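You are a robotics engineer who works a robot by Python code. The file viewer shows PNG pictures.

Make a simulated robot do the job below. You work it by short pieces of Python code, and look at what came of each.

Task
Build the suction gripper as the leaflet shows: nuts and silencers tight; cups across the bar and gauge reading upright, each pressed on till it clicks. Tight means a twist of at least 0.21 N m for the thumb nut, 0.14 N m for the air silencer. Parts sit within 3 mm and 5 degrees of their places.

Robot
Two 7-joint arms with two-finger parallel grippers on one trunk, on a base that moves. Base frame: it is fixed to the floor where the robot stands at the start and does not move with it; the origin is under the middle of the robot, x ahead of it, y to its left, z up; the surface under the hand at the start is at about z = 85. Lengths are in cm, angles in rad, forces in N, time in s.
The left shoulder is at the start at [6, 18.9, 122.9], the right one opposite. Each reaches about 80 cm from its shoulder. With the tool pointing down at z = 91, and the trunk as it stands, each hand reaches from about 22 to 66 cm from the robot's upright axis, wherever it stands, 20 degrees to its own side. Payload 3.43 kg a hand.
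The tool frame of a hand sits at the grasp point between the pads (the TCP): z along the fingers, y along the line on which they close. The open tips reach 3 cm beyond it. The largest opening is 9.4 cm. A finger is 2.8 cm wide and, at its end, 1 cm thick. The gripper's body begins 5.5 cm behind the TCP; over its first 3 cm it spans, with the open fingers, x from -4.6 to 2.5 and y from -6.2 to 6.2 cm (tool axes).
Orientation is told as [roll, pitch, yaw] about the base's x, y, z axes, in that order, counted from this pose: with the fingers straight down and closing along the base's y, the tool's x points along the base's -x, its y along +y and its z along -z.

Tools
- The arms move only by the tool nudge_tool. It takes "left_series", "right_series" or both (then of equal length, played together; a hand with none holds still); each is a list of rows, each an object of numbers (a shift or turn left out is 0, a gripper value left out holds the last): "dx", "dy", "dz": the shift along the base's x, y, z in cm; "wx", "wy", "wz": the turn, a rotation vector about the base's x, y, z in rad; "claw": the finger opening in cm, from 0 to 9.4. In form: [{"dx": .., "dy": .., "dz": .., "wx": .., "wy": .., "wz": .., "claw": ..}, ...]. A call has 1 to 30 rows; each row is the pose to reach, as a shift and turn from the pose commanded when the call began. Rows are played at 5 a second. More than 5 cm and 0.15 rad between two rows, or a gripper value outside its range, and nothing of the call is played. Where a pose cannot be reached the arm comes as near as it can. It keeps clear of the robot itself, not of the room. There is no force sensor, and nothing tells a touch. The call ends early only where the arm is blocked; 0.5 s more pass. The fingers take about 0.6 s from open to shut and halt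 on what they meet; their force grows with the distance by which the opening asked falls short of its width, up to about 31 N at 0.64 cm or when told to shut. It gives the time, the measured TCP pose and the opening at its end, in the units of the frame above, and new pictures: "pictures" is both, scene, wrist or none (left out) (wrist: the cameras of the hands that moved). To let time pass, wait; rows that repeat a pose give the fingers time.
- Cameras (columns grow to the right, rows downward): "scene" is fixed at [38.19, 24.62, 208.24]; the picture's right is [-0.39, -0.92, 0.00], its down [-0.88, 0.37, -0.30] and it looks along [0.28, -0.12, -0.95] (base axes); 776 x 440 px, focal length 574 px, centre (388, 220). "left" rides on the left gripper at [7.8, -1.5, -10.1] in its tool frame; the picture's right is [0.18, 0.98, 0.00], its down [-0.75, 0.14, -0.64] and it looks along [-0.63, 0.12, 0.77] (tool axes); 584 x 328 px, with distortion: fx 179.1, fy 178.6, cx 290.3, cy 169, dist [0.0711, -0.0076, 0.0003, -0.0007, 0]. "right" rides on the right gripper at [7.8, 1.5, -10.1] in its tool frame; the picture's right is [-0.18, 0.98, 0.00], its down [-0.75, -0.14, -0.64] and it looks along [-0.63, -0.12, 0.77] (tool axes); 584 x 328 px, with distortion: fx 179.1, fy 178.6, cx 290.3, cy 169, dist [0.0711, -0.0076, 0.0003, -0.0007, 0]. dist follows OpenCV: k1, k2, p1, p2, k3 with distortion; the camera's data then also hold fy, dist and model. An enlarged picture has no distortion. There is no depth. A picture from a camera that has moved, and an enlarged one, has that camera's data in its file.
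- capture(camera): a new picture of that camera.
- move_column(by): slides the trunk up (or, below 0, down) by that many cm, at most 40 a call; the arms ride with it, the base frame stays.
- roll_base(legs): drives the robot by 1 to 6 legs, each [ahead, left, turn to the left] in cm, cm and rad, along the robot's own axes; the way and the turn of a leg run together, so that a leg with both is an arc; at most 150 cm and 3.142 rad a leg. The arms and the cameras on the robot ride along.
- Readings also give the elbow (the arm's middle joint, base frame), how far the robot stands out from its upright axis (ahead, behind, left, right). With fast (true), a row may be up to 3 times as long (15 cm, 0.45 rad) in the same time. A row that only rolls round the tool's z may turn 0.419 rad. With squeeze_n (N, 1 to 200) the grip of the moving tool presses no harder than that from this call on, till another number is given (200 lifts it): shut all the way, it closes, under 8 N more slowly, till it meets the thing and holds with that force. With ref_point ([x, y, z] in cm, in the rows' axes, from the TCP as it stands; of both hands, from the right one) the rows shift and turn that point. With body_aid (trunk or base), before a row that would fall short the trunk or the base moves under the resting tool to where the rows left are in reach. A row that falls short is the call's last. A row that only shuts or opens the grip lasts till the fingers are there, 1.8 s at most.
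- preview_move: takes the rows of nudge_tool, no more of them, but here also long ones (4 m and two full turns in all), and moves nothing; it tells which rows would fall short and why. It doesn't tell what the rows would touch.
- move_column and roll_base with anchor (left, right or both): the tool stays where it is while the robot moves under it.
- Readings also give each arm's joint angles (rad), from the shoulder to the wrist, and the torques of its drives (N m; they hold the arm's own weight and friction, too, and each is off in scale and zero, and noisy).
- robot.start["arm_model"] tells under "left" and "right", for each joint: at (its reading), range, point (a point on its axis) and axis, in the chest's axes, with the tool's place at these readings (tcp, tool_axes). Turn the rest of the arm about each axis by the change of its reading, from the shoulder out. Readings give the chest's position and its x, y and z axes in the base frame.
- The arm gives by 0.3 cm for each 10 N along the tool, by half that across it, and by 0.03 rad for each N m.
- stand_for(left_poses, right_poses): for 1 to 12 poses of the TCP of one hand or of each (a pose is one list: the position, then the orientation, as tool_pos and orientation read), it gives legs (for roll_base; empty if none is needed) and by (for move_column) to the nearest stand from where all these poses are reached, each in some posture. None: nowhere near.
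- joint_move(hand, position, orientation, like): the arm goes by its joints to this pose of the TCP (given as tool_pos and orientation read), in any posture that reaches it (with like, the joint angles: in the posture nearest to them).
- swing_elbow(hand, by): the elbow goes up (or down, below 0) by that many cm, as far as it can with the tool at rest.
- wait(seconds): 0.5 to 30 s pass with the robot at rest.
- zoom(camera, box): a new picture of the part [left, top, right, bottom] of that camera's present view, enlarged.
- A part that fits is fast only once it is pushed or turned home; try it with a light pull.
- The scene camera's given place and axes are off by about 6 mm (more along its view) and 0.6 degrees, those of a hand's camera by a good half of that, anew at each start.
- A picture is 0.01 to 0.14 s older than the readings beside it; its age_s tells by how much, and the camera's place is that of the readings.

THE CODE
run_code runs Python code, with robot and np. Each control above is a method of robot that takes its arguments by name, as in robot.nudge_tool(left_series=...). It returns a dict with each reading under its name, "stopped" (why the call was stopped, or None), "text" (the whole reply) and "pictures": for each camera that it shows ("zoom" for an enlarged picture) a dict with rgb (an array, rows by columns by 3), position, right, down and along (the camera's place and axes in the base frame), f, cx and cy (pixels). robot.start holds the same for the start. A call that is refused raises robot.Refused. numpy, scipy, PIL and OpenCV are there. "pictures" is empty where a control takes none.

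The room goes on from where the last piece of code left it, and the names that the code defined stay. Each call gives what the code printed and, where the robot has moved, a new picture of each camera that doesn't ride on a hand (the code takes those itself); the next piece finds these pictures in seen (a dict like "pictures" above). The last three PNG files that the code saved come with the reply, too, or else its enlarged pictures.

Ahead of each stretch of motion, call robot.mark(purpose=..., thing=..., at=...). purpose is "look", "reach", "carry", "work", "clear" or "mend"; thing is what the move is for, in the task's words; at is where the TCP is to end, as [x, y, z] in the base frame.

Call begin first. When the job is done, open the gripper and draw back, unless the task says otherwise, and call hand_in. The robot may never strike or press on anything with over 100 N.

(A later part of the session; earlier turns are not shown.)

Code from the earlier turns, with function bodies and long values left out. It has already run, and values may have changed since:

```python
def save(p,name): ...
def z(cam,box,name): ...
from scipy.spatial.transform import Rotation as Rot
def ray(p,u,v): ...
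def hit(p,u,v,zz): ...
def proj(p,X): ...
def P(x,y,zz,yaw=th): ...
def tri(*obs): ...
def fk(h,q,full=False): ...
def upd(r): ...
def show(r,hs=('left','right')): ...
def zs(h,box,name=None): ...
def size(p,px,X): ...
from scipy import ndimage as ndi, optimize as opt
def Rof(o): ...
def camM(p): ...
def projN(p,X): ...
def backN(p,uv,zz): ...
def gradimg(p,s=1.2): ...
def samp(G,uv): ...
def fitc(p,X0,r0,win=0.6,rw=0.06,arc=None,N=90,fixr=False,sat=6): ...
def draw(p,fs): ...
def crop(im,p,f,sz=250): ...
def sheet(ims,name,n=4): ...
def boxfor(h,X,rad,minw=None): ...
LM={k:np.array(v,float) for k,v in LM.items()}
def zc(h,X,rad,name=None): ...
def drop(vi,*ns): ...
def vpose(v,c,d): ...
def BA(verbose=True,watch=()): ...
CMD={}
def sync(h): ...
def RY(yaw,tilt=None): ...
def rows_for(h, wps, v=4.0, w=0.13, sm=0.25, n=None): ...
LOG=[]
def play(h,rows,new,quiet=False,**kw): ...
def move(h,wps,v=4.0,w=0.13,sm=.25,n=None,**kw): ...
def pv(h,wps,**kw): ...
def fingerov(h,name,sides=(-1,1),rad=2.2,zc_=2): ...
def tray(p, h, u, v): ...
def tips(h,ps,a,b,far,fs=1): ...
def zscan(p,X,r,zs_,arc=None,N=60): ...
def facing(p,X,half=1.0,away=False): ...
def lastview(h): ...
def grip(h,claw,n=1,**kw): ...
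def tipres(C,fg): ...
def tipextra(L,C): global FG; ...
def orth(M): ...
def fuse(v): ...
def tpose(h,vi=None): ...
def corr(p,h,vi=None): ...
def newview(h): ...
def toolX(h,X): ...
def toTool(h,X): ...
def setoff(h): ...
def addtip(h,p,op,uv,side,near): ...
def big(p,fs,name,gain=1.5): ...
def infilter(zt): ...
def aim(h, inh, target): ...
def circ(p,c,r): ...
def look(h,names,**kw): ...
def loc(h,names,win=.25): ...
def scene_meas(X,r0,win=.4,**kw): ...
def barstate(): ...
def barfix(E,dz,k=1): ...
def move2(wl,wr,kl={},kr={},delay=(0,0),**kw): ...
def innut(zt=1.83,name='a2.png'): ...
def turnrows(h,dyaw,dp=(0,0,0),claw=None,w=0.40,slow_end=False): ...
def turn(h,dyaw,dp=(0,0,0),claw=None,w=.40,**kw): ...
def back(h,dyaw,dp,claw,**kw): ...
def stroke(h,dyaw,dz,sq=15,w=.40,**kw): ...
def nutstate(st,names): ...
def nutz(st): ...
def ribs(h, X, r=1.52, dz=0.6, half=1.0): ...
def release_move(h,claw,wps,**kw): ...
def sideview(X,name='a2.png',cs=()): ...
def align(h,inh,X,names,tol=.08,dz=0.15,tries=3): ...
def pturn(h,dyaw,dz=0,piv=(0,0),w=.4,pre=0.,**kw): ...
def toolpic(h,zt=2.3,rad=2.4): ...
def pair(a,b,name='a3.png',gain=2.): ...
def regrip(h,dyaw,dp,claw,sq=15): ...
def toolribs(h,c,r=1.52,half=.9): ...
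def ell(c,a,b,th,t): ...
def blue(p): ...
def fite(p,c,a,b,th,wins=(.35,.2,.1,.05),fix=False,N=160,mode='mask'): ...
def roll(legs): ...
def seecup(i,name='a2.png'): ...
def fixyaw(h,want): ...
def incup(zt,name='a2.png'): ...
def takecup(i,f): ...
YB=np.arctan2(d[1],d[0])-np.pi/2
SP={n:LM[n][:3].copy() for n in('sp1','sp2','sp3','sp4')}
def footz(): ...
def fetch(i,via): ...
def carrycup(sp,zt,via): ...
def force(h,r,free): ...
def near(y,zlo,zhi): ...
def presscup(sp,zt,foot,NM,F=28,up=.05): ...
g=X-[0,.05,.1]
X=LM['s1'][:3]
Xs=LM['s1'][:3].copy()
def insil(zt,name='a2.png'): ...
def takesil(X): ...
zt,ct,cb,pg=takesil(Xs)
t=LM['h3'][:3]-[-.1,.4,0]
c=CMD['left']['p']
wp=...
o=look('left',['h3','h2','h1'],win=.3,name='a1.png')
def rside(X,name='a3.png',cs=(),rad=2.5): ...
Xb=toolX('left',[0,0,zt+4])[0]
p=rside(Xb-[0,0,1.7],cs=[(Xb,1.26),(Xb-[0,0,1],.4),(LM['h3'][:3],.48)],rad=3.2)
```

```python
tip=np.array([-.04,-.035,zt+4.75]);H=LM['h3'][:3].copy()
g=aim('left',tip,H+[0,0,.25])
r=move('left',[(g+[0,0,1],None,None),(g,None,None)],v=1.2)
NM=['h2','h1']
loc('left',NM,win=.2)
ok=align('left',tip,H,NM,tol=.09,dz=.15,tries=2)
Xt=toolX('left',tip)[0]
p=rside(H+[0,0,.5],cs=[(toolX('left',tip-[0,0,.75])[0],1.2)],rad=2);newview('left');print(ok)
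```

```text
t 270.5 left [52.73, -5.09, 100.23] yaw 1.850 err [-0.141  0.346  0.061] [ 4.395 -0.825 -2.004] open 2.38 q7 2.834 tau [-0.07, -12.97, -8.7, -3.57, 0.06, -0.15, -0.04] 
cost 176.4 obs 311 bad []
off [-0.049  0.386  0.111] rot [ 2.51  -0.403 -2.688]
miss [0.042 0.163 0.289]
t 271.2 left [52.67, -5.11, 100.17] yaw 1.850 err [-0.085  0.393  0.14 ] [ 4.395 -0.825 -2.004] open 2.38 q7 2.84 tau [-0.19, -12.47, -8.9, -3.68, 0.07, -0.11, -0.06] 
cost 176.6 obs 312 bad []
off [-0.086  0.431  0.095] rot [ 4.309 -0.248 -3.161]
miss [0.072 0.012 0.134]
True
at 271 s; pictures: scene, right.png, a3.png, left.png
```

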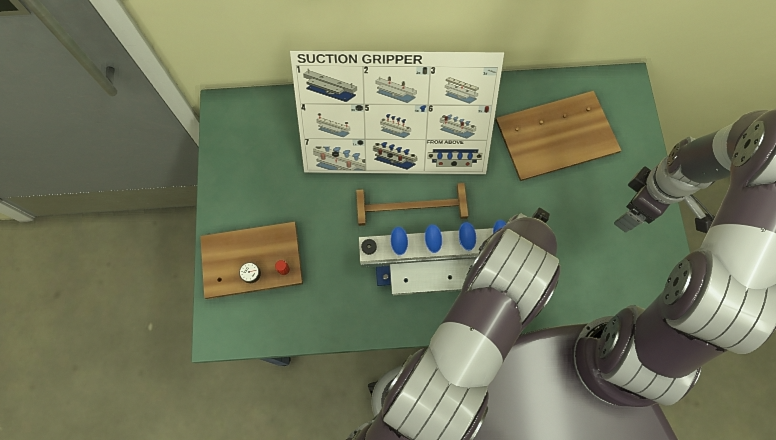

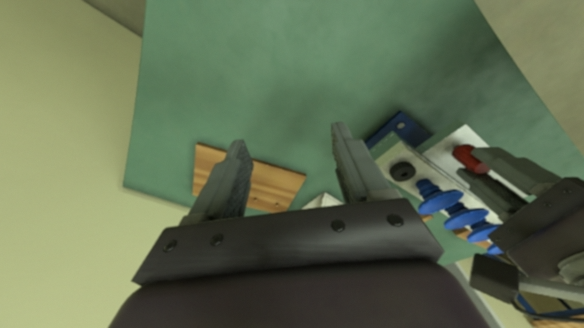

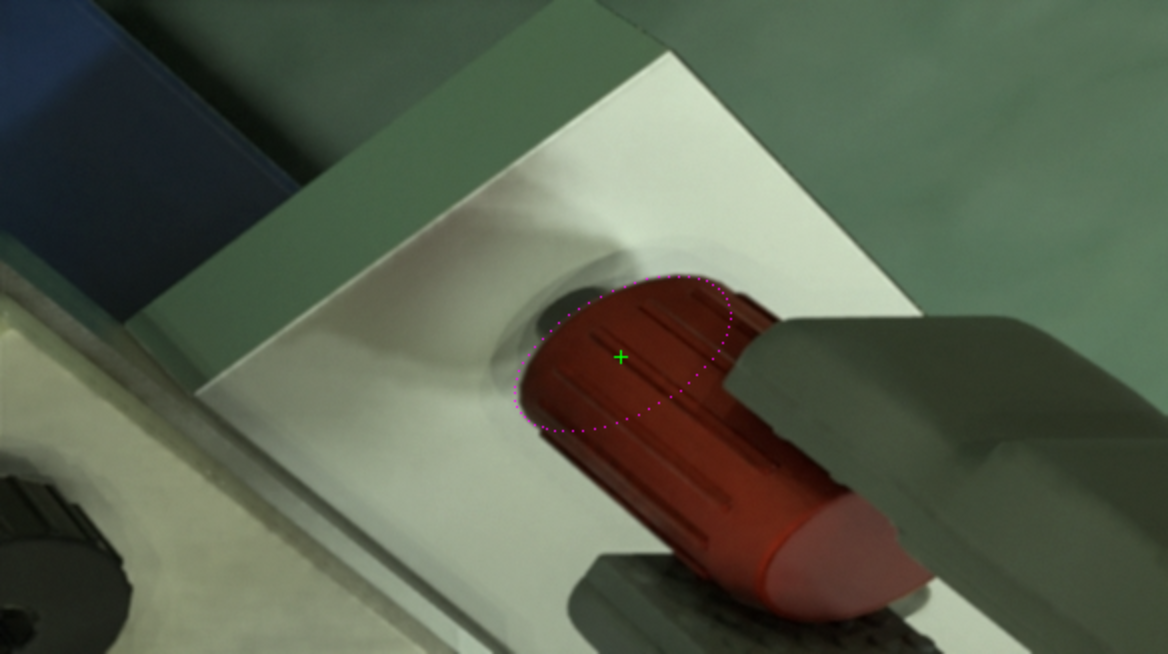

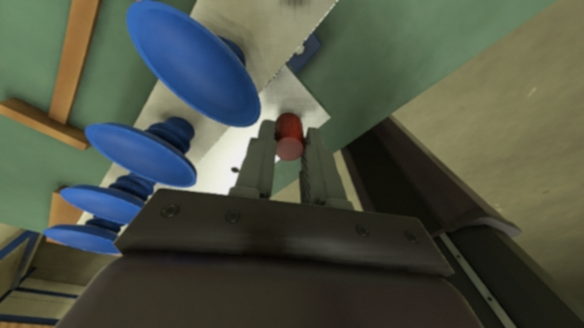

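```python
robot.mark(purpose='work',thing='air silencer',at=[float(H[0]),float(H[1]),99.25])
free=[l[3] for l in LOG if l[0]=='left'][-2:]
def silz(H,hn=None,name='a3.png'):
    newview('right');p=zc('right',H+[0,0,.8],2.0)
    s=zscan(p,H,1.2,np.arange(H[2]-.4,H[2]+1.1,.02),facing(p,H,1.0))[:2]
    print('foot over shelf',[(round(a-H[2],2),b) for a,b in s]);big(p,[circ(p,H,1.2)],name,1.2);return s[0][0]-H[2]
silz(H)
g=aim('left',tip,H-[0,0,.45]);c=CMD['left']['p'];g[:2]=c[:2]+.6*(g[:2]-c[:2])
r=move('left',[(g,None,None)],n=4);print(force('left',r,free))
loc('left',NM,win=.2);print('hole in tool',toTool('left',H),tip);ct,cb,p0=insil(zt);silz(H)
```

```text
foot over shelf [(np.float64(1.0), 0.96), (np.float64(0.7), 0.53)]
t 272.1 left [52.56, -5.09, 99.84] yaw 1.850 err [-0.2    0.457  0.394] [ 1.923  0.549 -2.   ] open 2.38 q7 2.84 tau [-1.62, -10.7, -8.05, -4.01, 0.22, -0.16, -0.01] 
[-1.792 -1.725 -3.542]
cost 177.1 obs 313 bad []
off [-0.061  0.435  0.34 ] rot [ 1.454  1.232 -2.728]
hole in tool [-0.028 -0.019  5.85 ] [-0.04  -0.035  6.055]
top [-0.047 -0.004  1.305] r 1.062 inl 0.63 foot [-0.073 -0.002  5.305] 0.98
foot over shelf [(np.float64(0.58), 0.99), (np.float64(-0.02), 0.63)]
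at 272 s; pictures: scene, a2.png, right.png, a3.png
```

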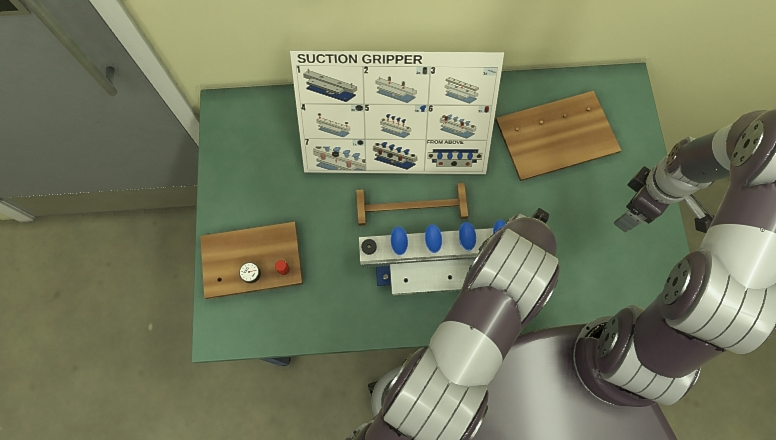

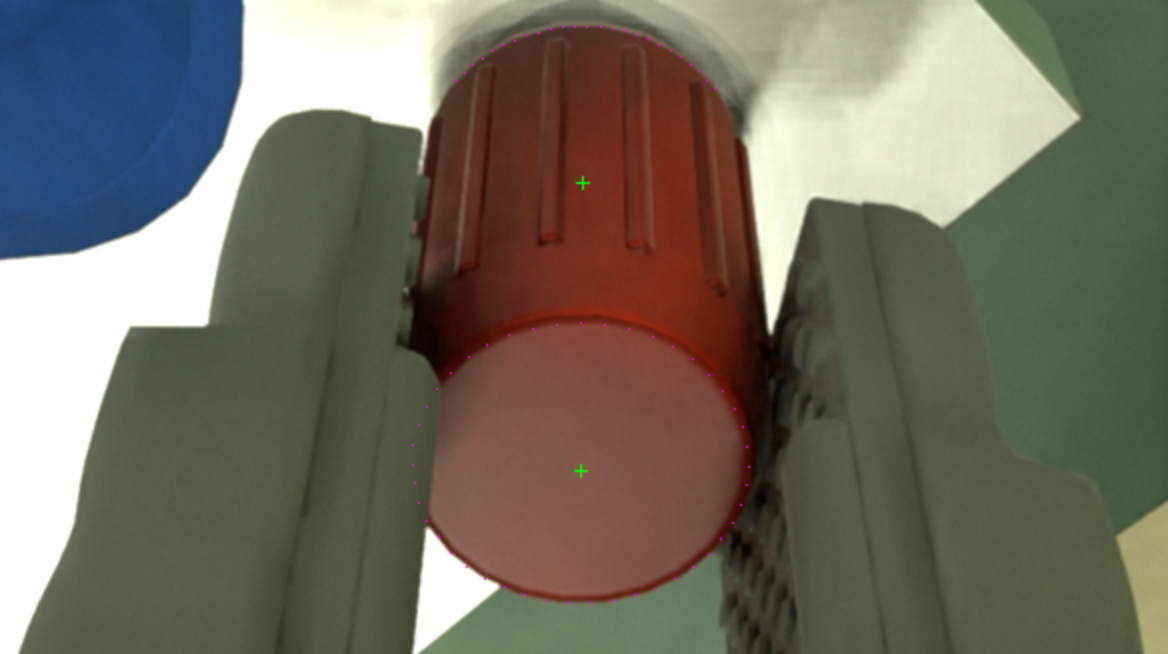

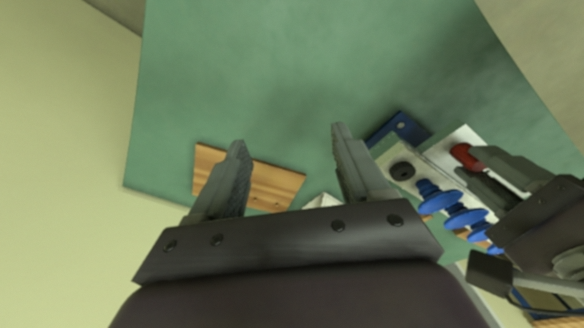

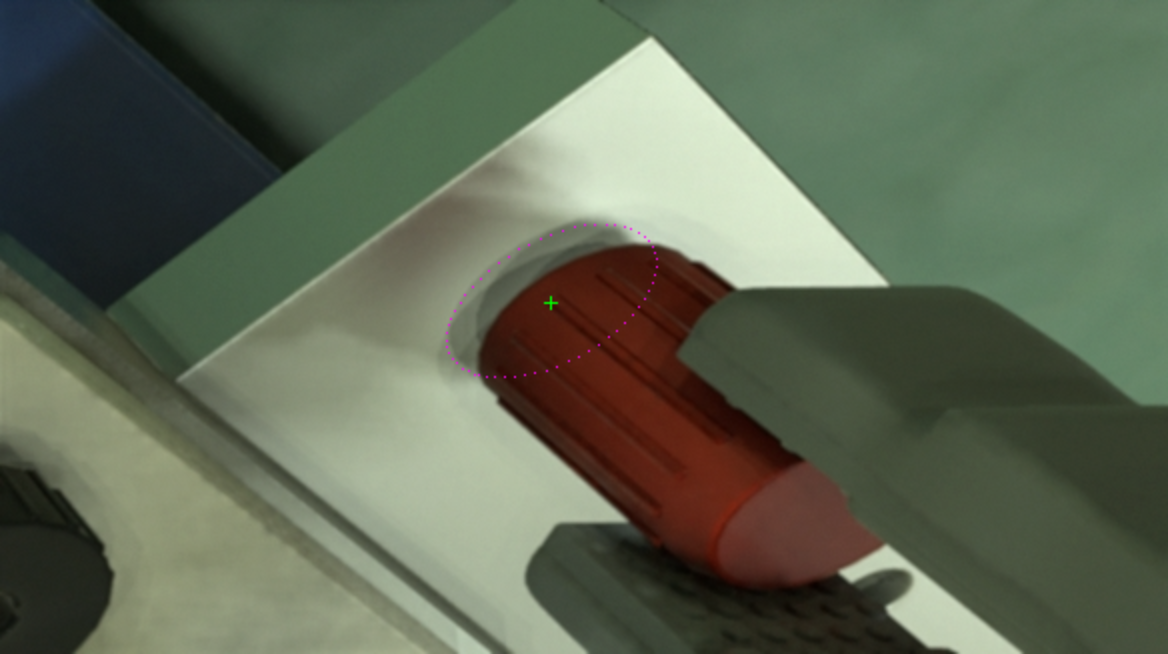

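```python
rows,new=turnrows('left',-5.65,(0,0,-.11));print(robot.preview_move(left_series=rows)['text'])
pc0=None
p0=toolpic('left',2.4)
r=pturn('left',-5.65,dz=-.11,piv=(-.04,0),w=.36)
p1=toolpic('left',2.4);pair(p0,p1,'a2.png',1.5);silz(H);print(r['left_joint angles'])
```

```text
every row is in reach
t 275.9 left [52.71, -5.02, 99.7] yaw -3.800 err [-0.07   0.513  0.364] [4.023 1.954 6.811] open 2.38 q7 -2.806 tau [-2.0, -11.01, -7.07, -3.33, 0.22, -0.58, -0.07] 
foot over shelf [(np.float64(0.44), 0.99), (np.float64(-0.14), 0.61)]
[-0.988, 0.742, 0.593, 1.415, -0.002, 0.394, -2.806]
at 276 s; pictures: scene, a2.png, right.png, a3.png
```

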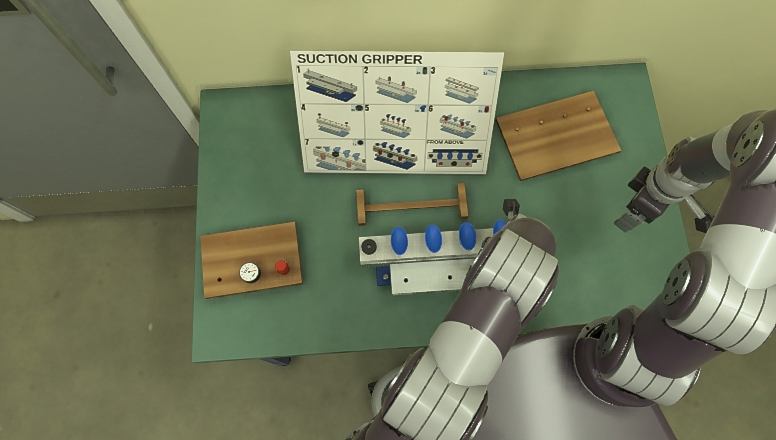

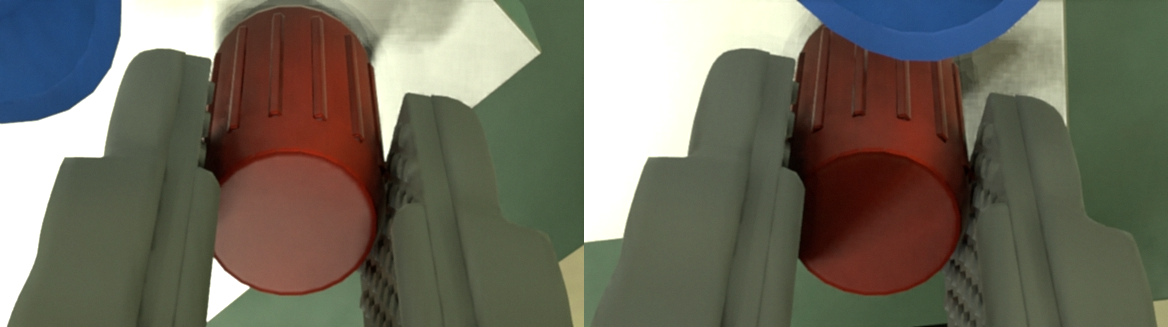

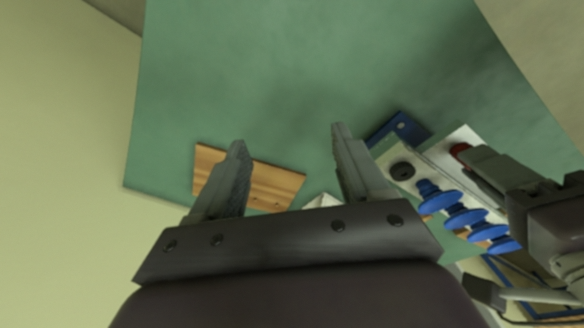

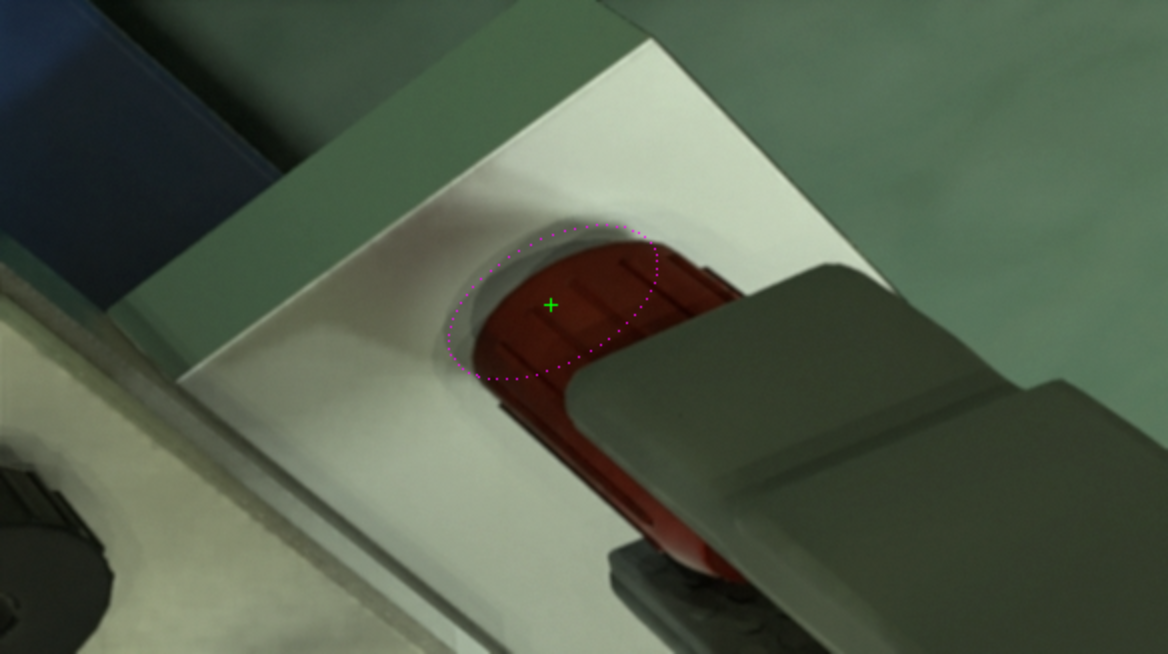

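```python
def regrip_up(h,A,dp,claw=3.4,up=1.9,sq=20):
    dp=np.array(dp,float);rows=[dict(claw=claw)]
    def row(w,z_,k): return dict(dx=float(dp[0]*k),dy=float(dp[1]*k),dz=float(z_),wz=float(w),claw=claw)
    rows+=[row(.04,up*.45,0),row(.18,up,0)]
    n=int(np.ceil((A-.31)/.41))
    rows+=[row(.18+(A-.31)*(i+1)/n,up,0) for i in range(n)]
    rows+=[row(A,dp[2]+(up-dp[2])*.65,.6),row(A,dp[2]+(up-dp[2])*.2,1),row(A,dp[2],1)]
    rows+=[dict(rows[-1],claw=0.)]
    c=CMD[h];new=dict(c,p=c['p']+dp,yaw=c['yaw']+A,R=Rot.from_rotvec([0,0,A]).as_matrix()@c['R'],claw=0)
    return play(h,rows,new,squeeze_n=sq)
def cupcheck(ns=('sp1','sp2','sp3','sp4')):
    newview('right')
    for n in ns:
        X=np.r_[SP[n][:2],101.1];p1=zc('right',X,4)
        if p1 is None: continue
        try: f=fite(p1,X,2.9,1.71,YB);print(n,f['c']-X,'%.3f %.2f'%(f['th']-YB,f['inl']))
        except Exception as e: print(n,e)
cupcheck(['sp4'])
ims=[]
for k in range(2):
    regrip_up('left',5.65,(0,0,.2) if k==0 else (0,0,0))
    loc('left',NM,win=.2);s=toTool('left',H);print('hole in tool',s);p0=toolpic('left',2.4);silz(H)
    r=pturn('left',-5.65,dz=-.11,piv=np.clip(s[:2],-.12,.12))
    p1=toolpic('left',2.4);ims+=[np.clip(i['rgb']*1.5,0,255).astype(np.uint8) for i in(p0,p1)];silz(H)
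cupcheck(['sp4']);sheet(ims,'a2.png',2)
```

```text
sp4 [-0.034  0.129  0.   ] 0.000 0.52
t 281.3 left [52.71, -5.07, 99.65] yaw 1.850 err [-0.07   0.463  0.114] [ 3.031 -3.288  3.996] open 2.38 q7 2.852 tau [-0.32, -12.91, -7.96, -2.63, 0.13, 0.29, -0.05] 
cost 178.0 obs 314 bad []
off [-0.069  0.403  0.052] rot [ 1.567 -3.955  3.174]
hole in tool [-0.057  0.017  5.651]
foot over shelf [(np.float64(0.5), 0.97), (np.float64(-0.08), 0.55)]
t 284.9 left [52.62, -5.16, 99.52] yaw -3.800 err [-0.184  0.344  0.094] [ 4.387 -0.87  -2.189] open 2.38 q7 -2.803 tau [-2.02, -11.65, -8.41, -2.86, 0.22, 0.49, -0.08] 
foot over shelf [(np.float64(0.38), 0.98), (np.float64(0.06), 0.52)]
t 290.3 left [52.58, -5.15, 99.57] yaw 1.850 err [-0.224  0.354  0.144] [ 6.872 -2.185  1.988] open 2.38 q7 2.854 tau [-2.01, -12.38, -8.81, -3.76, 0.45, 0.21, -0.08] 
cost 178.5 obs 315 bad []
off [-0.103  0.345  0.13 ] rot [ 6.297 -2.307  1.267]
hole in tool [-0.055 -0.003  5.62 ]
foot over shelf [(np.float64(0.38), 0.98), (np.float64(0.08), 0.55)]
t 293.9 left [52.7, -5.05, 99.35] yaw -3.800 err [-0.133  0.437  0.034] [ 6.224  1.504 -1.195] open 2.38 q7 -2.808 tau [-1.59, -11.51, -7.7, -2.5, 0.33, 0.18, -0.04] 
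foot over shelf [(np.float64(0.26), 0.96), (np.float64(-0.04), 0.56)]
sp4 [-0.122 -0.023  0.   ] 0.047 0.40
at 294 s; pictures: scene, a3.png, right.png, a2.png
```

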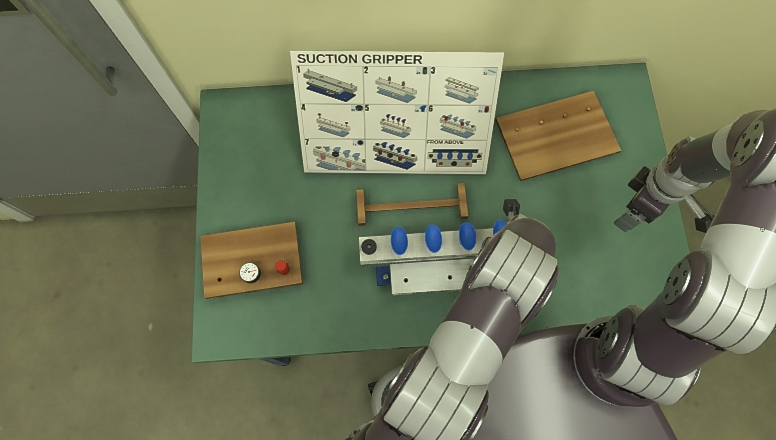

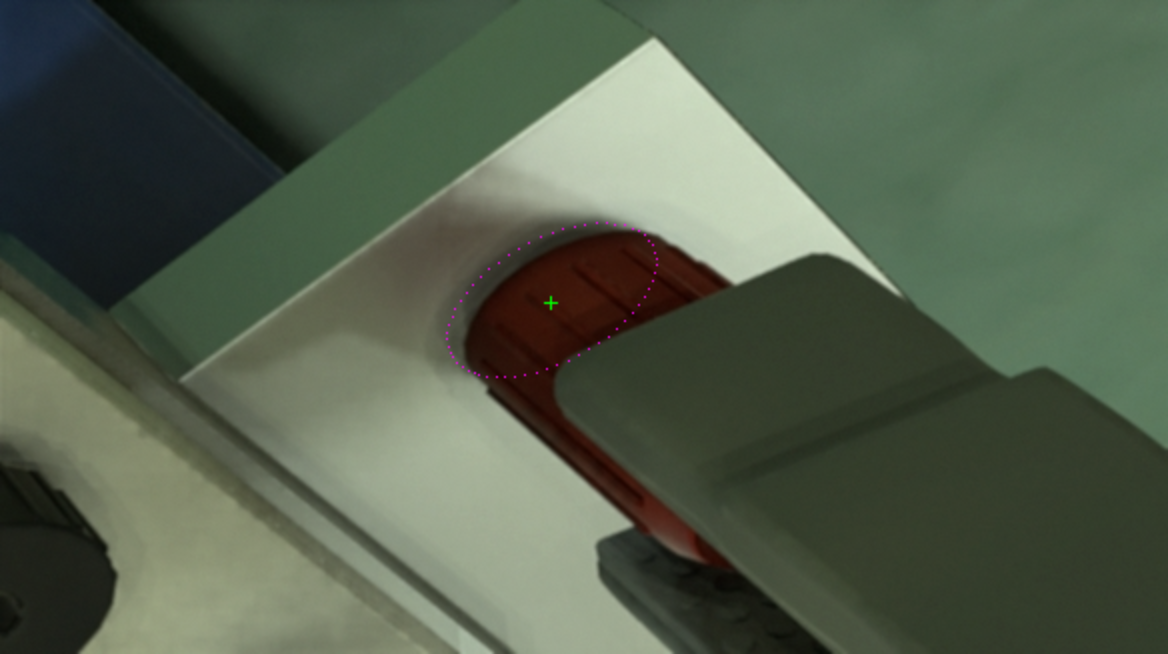

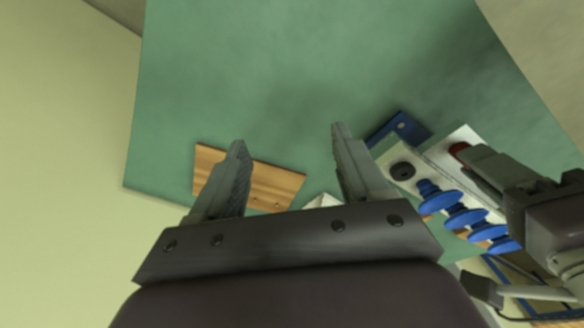

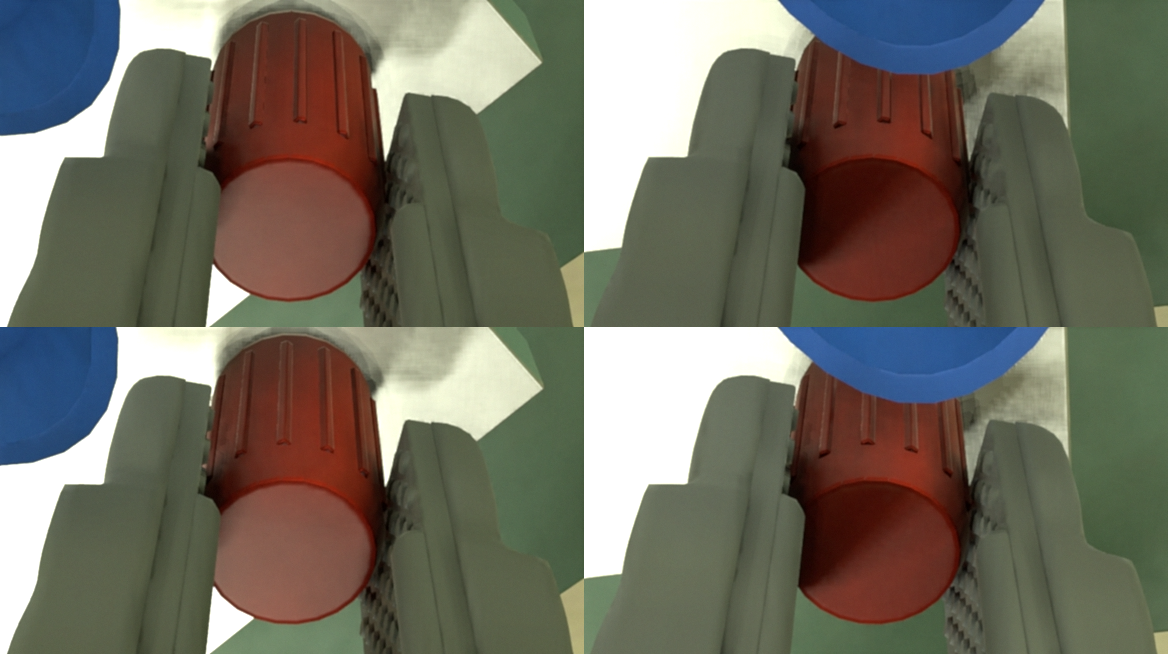

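```python
def silribs(c):
    newview('left');p=zc('left',toolX('left',c)[0],2.4);a=np.linspace(-.85,.85,340)-.19;im=np.asarray(p['rgb'],float)[...,:1]
    pr=np.mean([ndi.map_coordinates(im[...,0],projN(p,toolX('left',np.c_[c[0]+1.27*np.cos(a),c[1]+1.27*np.sin(a),0*a+c[2]+d]))[:,::-1].T,order=1) for d in np.linspace(-.2,.2,7)],0)
    g=np.abs(np.gradient(ndi.gaussian_filter1d(pr,1.5)));g=g*np.hanning(len(g))
    ph=np.angle((g*np.exp(14j*a)).sum())/14
    return ph,p
ims=[]
regrip_up('left',5.65,(0,0,0))
loc('left',NM,win=.2);s=toTool('left',H);cc=np.r_[s[:2],2.75];a0,p0=silribs(cc)
r=pturn('left',-5.65,dz=-.11,piv=np.clip(s[:2],-.12,.12));a1,p1=silribs(cc);print('ribs',a0,a1);h4=silz(H)
ims+=[np.clip(i['rgb']*1.5,0,255).astype(np.uint8) for i in(p0,p1)]
regrip_up('left',5.65,(0,0,0))
loc('left',NM,win=.2);s=toTool('left',H);cc=np.r_[s[:2],2.75];a0,p0=silribs(cc);silz(H)
r=pturn('left',-3.0,dz=-.06,piv=np.clip(s[:2],-.12,.12),w=.35);a1,p1=silribs(cc);print('ribs',a0,a1);silz(H)
ims+=[np.clip(i['rgb']*1.5,0,255).astype(np.uint8) for i in(p0,p1)];sheet(ims,'a2.png',2)
```

```text
t 299.4 left [52.67, -5.02, 99.3] yaw 1.850 err [-0.163  0.467 -0.016] [ 0.277 -0.961  2.   ] open 2.38 q7 2.838 tau [-0.1, -12.44, -7.79, -2.26, -0.08, 0.32, 0.06] 
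cost 179.7 obs 316 bad []
off [-0.141  0.422  0.051] rot [-0.434 -0.787  0.835]
t 302.9 left [52.8, -5.09, 99.34] yaw -3.800 err [-0.032  0.401  0.134] [ 1.582 -1.223  0.815] open 2.38 q7 -2.808 tau [-0.43, -11.79, -7.26, -2.28, 0.2, 0.1, 0.0] 
ribs -0.011637552708275661 0.012721372418740629
foot over shelf [(np.float64(0.14), 0.93), (np.float64(-0.1), 0.62)]
t 308.2 left [52.78, -5.07, 99.36] yaw 1.850 err [-0.052  0.421  0.154] [5.082 0.422 1.997] open 2.38 q7 2.85 tau [-0.89, -12.95, -9.93, -5.15, 0.07, -0.39, -0.02] 
cost 182.4 obs 317 bad []
off [-0.129  0.393  0.128] rot [4.549 0.145 1.501]
foot over shelf [(np.float64(0.08), 0.95), (np.float64(0.82), 0.16)]
t 310.8 left [52.74, -5.14, 99.14] yaw -1.150 err [-0.091  0.346 -0.006] [2.004 5.29  5.008] open 2.38 q7 -0.168 tau [-0.97, -11.66, -9.08, -4.68, 0.22, -0.34, -0.06] 
ribs -0.17109371555943267 -0.20997857825243993
foot over shelf [(np.float64(0.02), 0.96), (np.float64(1.0), 0.17)]
at 311 s; pictures: scene, right.png, a3.png, a2.png
```

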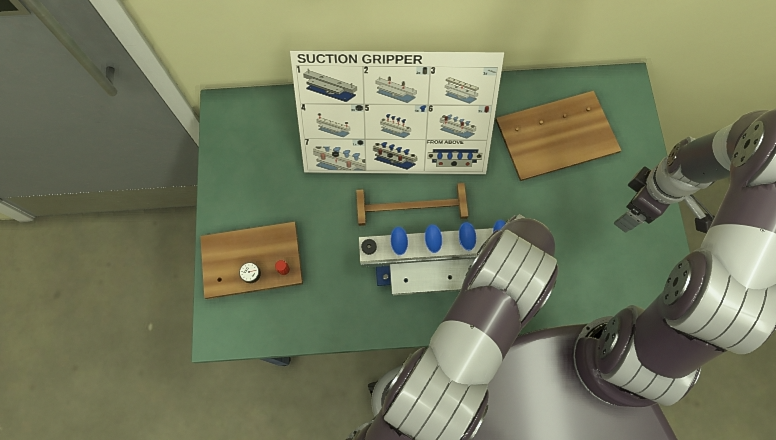

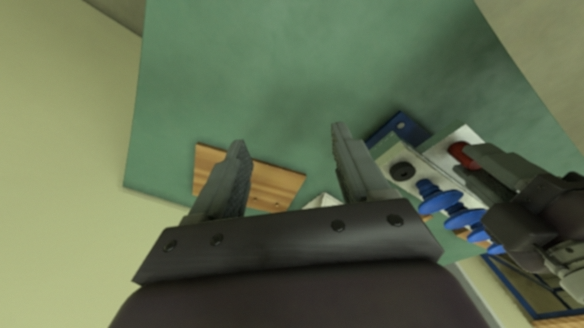

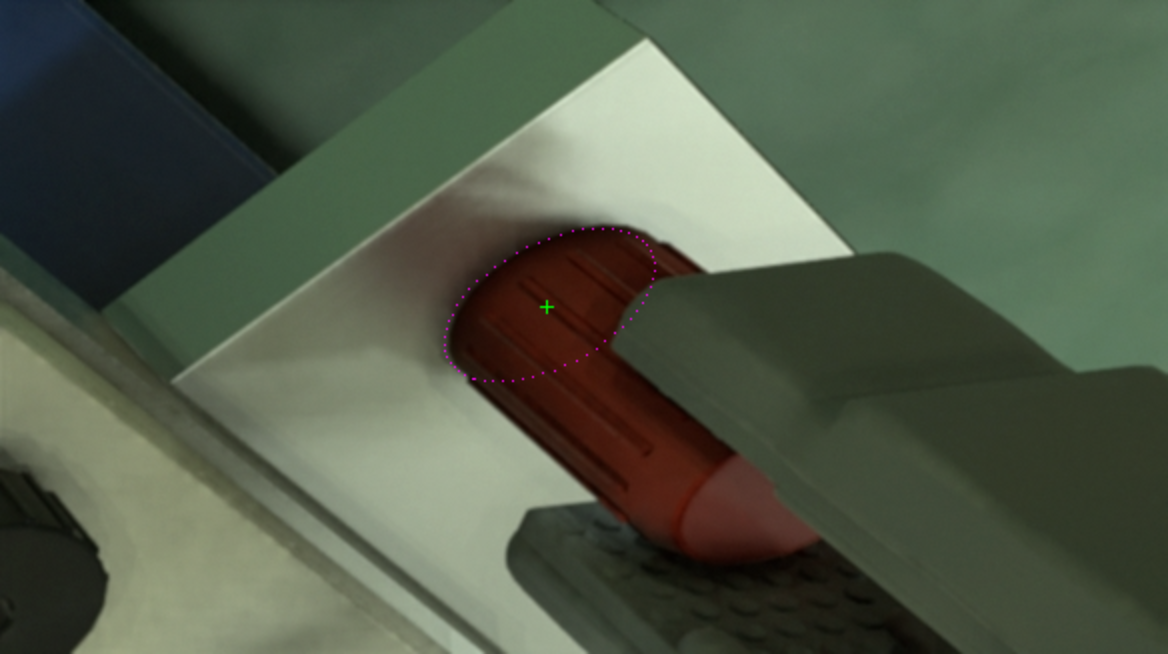

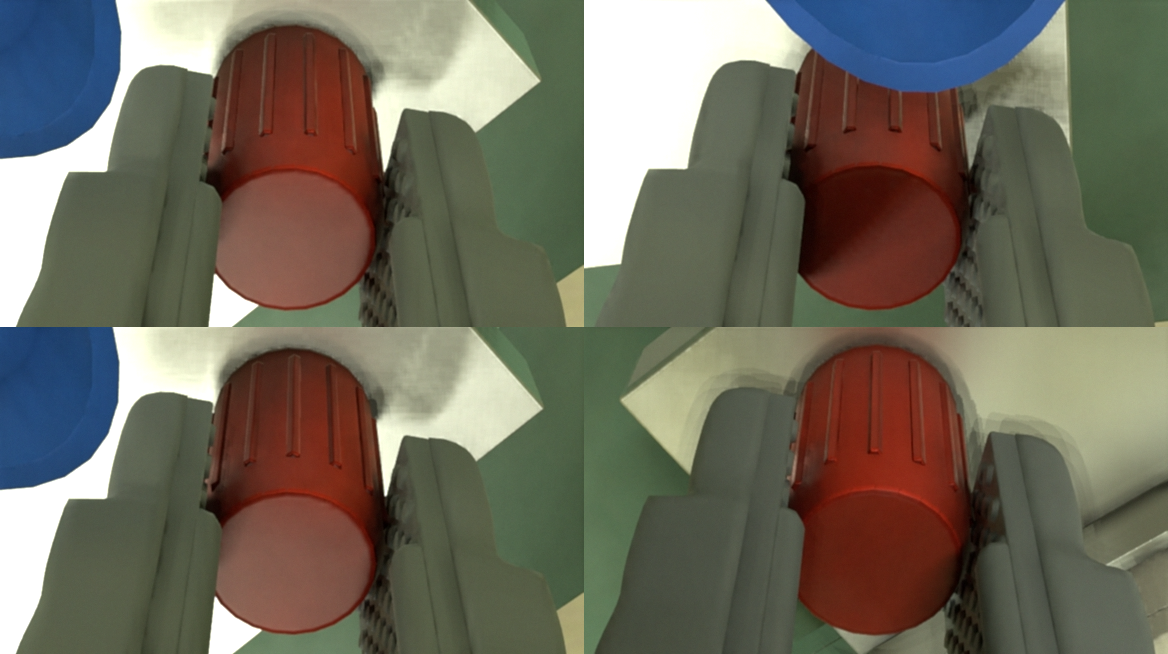

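```python
def wrapr(d): return (d+np.pi/14)%(np.pi/7)-np.pi/14
def finish_sil(steps,a1,p1,piv,step=.85):
    ims=[np.clip(p1['rgb']*1.5,0,255).astype(np.uint8)];done=False
    for k in range(steps):
        r=pturn('left',-step,dz=-.012,piv=piv,w=.25);a2,p2=silribs(cc);d=wrapr(a2-a1);a1=a2;print('rib shift %.3f'%d,'twist',r['left_joint torques'][6])
        ims.append(np.clip(p2['rgb']*1.5,0,255).astype(np.uint8))
        if abs(d)>.06 or r['left_joint torques'][6]<-.2: done=True;break
    sheet(ims,'a2.png',2);return done,a1,p2
done,a1,p1=finish_sil(3,a1,p1,np.clip(s[:2],-.12,.12));silz(H)
```

```text
t 312.4 left [52.72, -5.13, 99.13] yaw -2.000 err [-0.113  0.357 -0.004] [2.153 2.316 4.001] open 2.38 q7 -1.009 tau [-1.08, -13.07, -9.51, -4.78, -0.04, -0.39, -0.22] 
rib shift 0.087 twist -0.22
foot over shelf [(np.float64(0.02), 0.9), (np.float64(0.28), 0.4)]
at 312 s; pictures: scene, a2.png, right.png, a3.png
```

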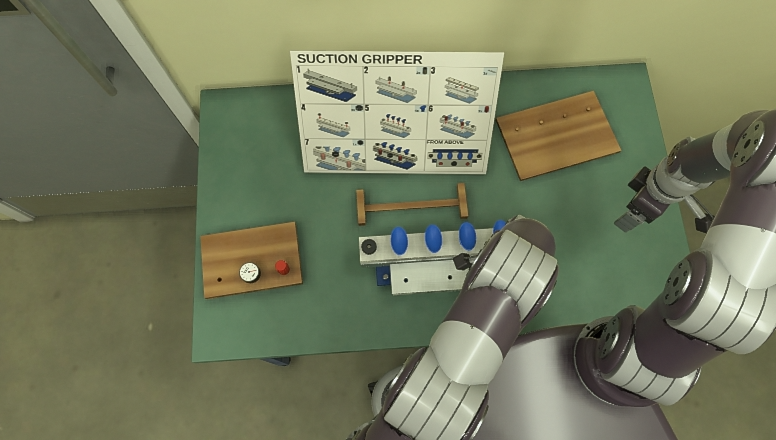

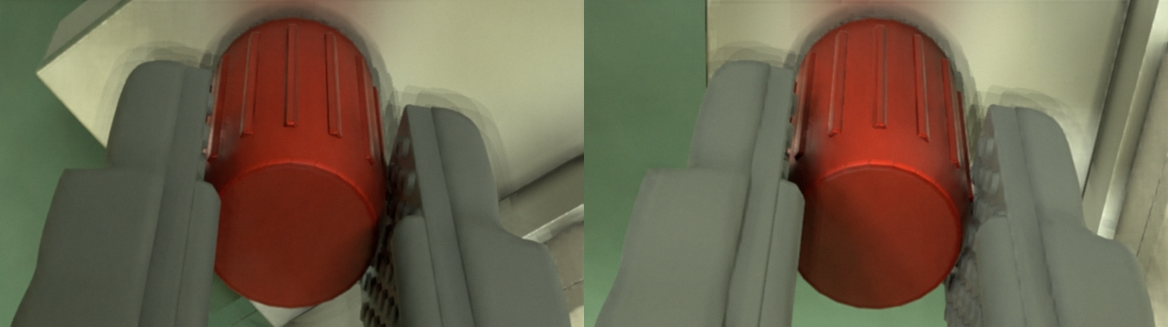

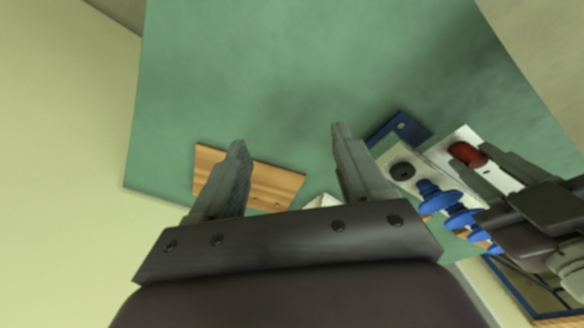

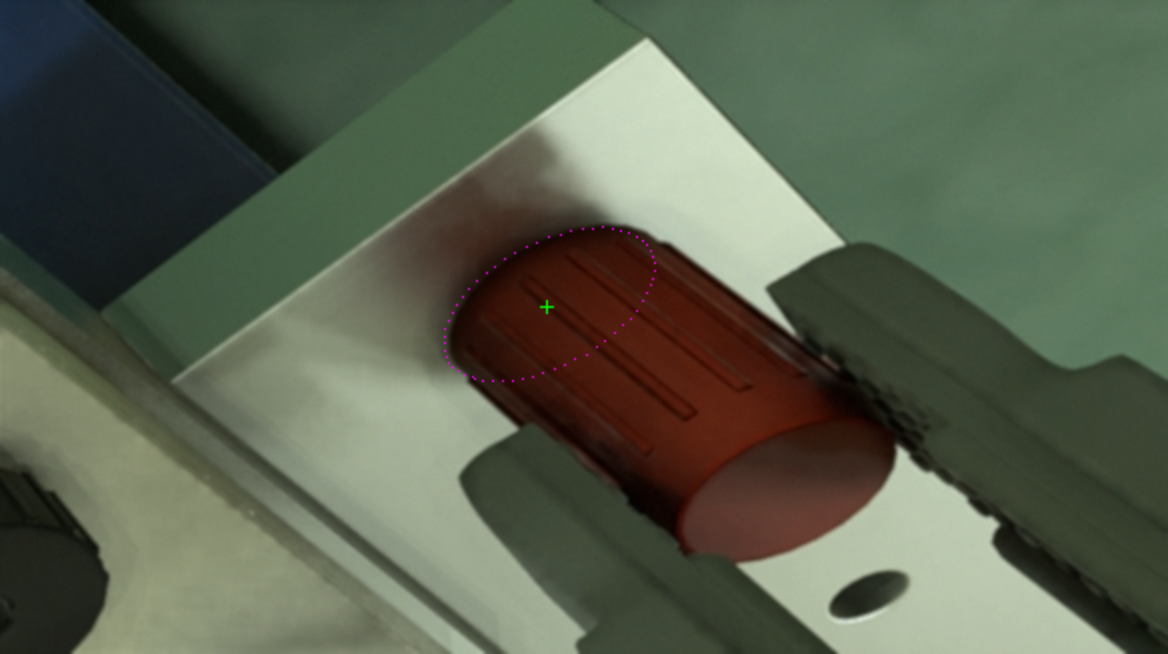

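```python
newview('right');pa=zc('right',H+[0,0,1.5],2.0)
r=pturn('left',-.2,piv=np.clip(s[:2],-.12,.12),w=.1,squeeze_n=27)
a2,p2=silribs(cc);print('rib shift %.3f'%wrapr(a2-a1),'twist',r['left_joint torques'][6])
newview('right');pb=zc('right',H+[0,0,1.5],2.0);pair(pa,pb,'a3.png',1.5)
```

```text
t 313.3 left [52.73, -5.2, 99.17] yaw -2.200 err [-0.103  0.287  0.036] [ 5.122  3.71  14.006] open 2.37 q7 -1.203 tau [0.76, -12.35, -8.65, -3.73, -0.52, -0.18, -0.4] 
rib shift -0.159 twist -0.4
at 313 s; pictures: scene, left.png, right.png, a3.png
```

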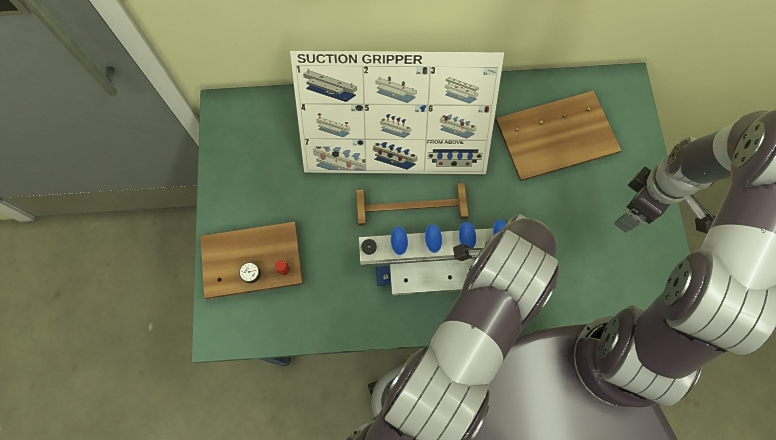

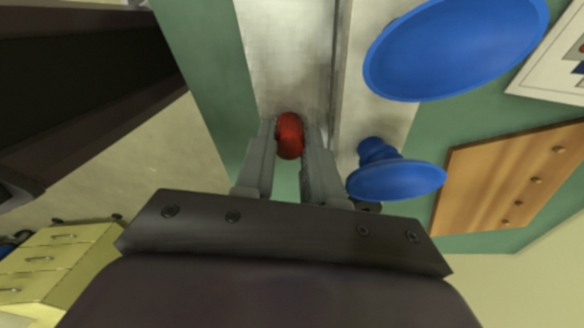

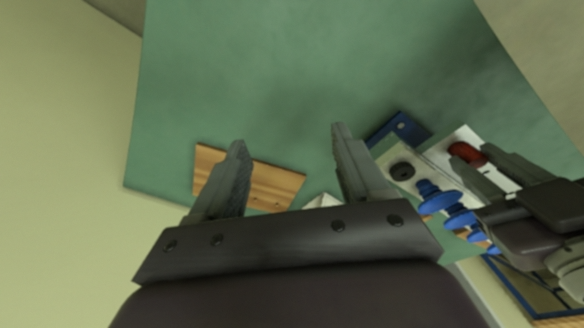

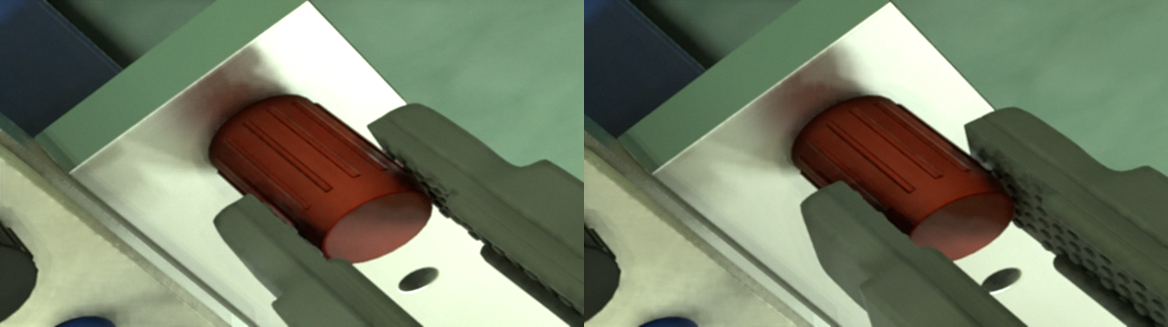

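```python
c=CMD['left']['p'];X=LM['s2'][:3];g=X-[-.14,.4,.1]
robot.mark(purpose='clear',thing='air silencer',at=[52.5,-5,104.5])
CMD['left']['claw']=3.05
rows,new=rows_for('left',[(c+[0,0,2.5],None,None),(c+[-.3,.2,5.2],None,3.4)],v=1.6,sm=.1)
r=play('left',[dict(claw=3.05)]+rows,new)
robot.mark(purpose='reach',thing='air silencer',at=[float(X[0]),float(X[1]),92.2])
r=move('left',[([55,12,106],-1.2,4.2),([66,30,103],.1,None),([g[0]-.5,g[1]-.3,98.5],.55,None),([g[0],g[1],95.2],.6,None)],v=3.8,w=.24,fast=True)
o=look('left',['s2','g'],win=.3,name='a1.png');BA(verbose=False,watch=('s2','g'));setoff('left')
print(toTool('left',LM['s2'][:3]))
newview('scene')
for n in('sp1','sp2','sp3','sp4'):
    X=np.r_[SP[n][:2],101.1];p1=zc('scene',X,4)
    f=fite(p1,X,2.9,1.71,YB);print(n,f['c']-X,'%.3f %.2f'%(f['th']-YB,f['inl']))
```

```text
t 315.2 left [52.33, -5.07, 104.35] yaw -2.200 err [-0.203  0.217  0.016] [-2.741  8.154  5.982] open 3.49 q7 -1.223 tau [0.26, -12.14, -9.08, -4.44, 0.1, 0.06, -0.09] 
t 318.7 left [72.24, 34.74, 95.33] yaw 0.600 err [-0.186  0.534  0.13 ] [-2.732 -3.088  2.998] open 4.16 q7 0.457 tau [0.34, -13.83, -8.72, -3.66, -0.02, -0.11, -0.06] 
136 s2 [72.322 34.635 90.993] d [0.036 0.03 ] r 1.108 inl 0.78
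136 g [73.997 41.474 89.623] d [0.016 0.087] r 1.949 inl 0.44
  dropped g
g [73.982 41.388 89.626] sd [0.023 0.022 0.143]
s2 [72.289 34.608 90.997] sd [0.029 0.026 0.145]
cost 182.7 obs 318 bad []
off [-0.245  0.541  0.14 ] rot [-1.206 -2.684  2.367]
[-0.004 -0.165  4.343]
sp1 [ 0.059 -0.019  0.   ] -0.002 1.00
sp2 [ 0.046 -0.017  0.   ] 0.005 1.00
sp3 [ 0.018 -0.021  0.   ] -0.008 0.94
sp4 [-0.004 -0.037  0.   ] -0.009 0.94
at 319 s; pictures: scene, left.png, a1.png, scene.png
```

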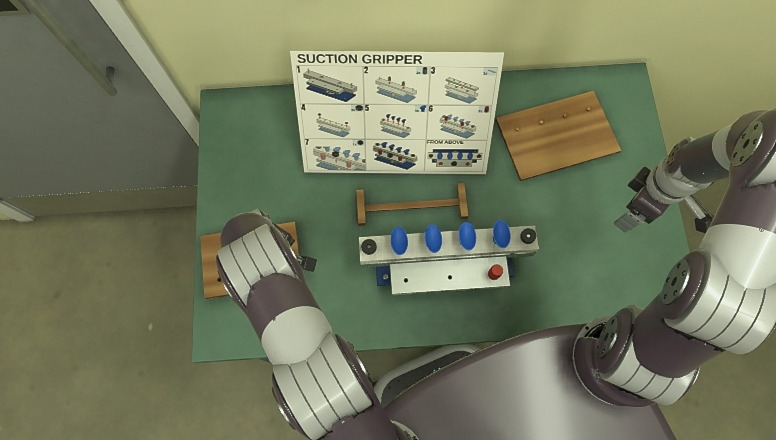

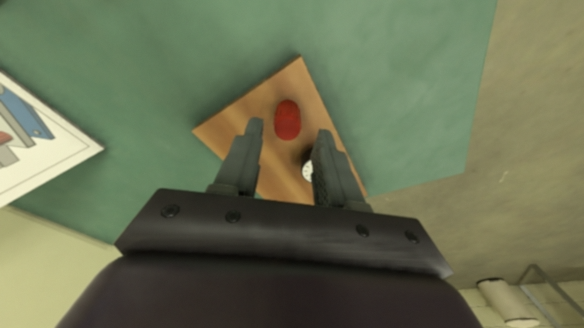

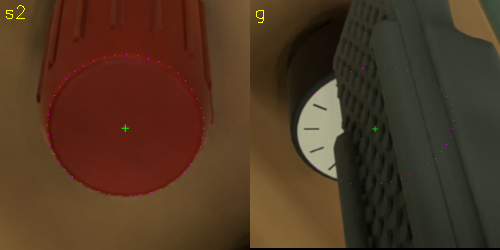

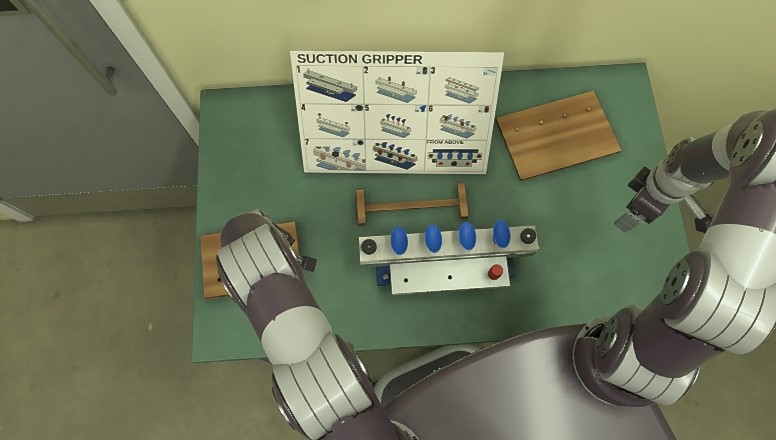

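```python
zt,ct,cb,pg=takesil(LM['s2'][:3].copy())
H=LM['h1'][:3].copy();t=H-[-.12,.42,0];c=CMD['left']['p']
robot.mark(purpose='carry',thing='air silencer',at=[float(H[0]),float(H[1]),99.8])
wp=[(c+[0,0,4.5],None,None),([62,27,103.5],1.4,None),([t[0]-.8,t[1]+3,104],2.15,None),([t[0],t[1],102],2.3,None),([t[0],t[1],100.6],2.3,None)]
r=move('left',wp,v=3.2)
o=look('left',['h1','h2'],win=.3,name='a1.png');BA(verbose=False);setoff('left')
ct,cb,p=insil(zt)
look('right',['h2'],win=.3,name='a3.png');BA(verbose=False)
p=rside(H+[0,0,.8],cs=[(toolX('left',[ct[0],0,zt+4])[0],1.2),(H,.48)],rad=2.2);print(toTool('left',H));newview('left')
```

```text
t 319.9 left [72.36, 34.46, 92.19] yaw 0.600 err [-0.171  0.392  0.232] [ 1.39 -0.26  1.  ] open 3.63 q7 0.468 tau [-0.19, -14.05, -8.48, -3.43, 0.04, -0.13, 0.02] 
t 320.8 left [72.38, 34.51, 92.19] yaw 0.600 err [-0.151  0.442  0.232] [ 0.305 -2.215  0.999] open 2.39 q7 0.461 tau [-0.6, -13.43, -8.77, -3.84, 0.09, -0.08, -0.06] 
zt 1.1272658979962955
top [0.055 0.003 1.127] r 1.093 inl 0.71 foot [ 0.022 -0.002  5.127] 0.94
t 324.7 left [58.63, 11.96, 100.67] yaw 2.300 err [-0.052  0.438  0.07 ] [ 4.399  2.579 -3.002] open 2.39 q7 2.854 tau [-0.12, -10.83, -7.76, -2.17, 0.05, -0.11, -0.03] 
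138 h1 [58.749 11.654 93.938] d [ 0.187 -0.289] r 0.462 inl 0.38
138 h2 [55.665  3.437 93.939] d [0.036 0.005] r 0.489 inl 0.94
  dropped h1
cost 183.0 obs 319 bad []
off [-0.077  0.434  0.072] rot [ 5.249  2.916 -3.966]
top [0.06  0.002 1.127] r 1.096 inl 0.74 foot [ 0.022 -0.009  5.128] 0.92
139 h2 [55.666  3.49  93.938] d [0.038 0.058] r 0.461 inl 0.91
cost 183.2 obs 320 bad []
[0.022 0.05  6.734]
at 325 s; pictures: scene, right.png, a3.png, left.png
```

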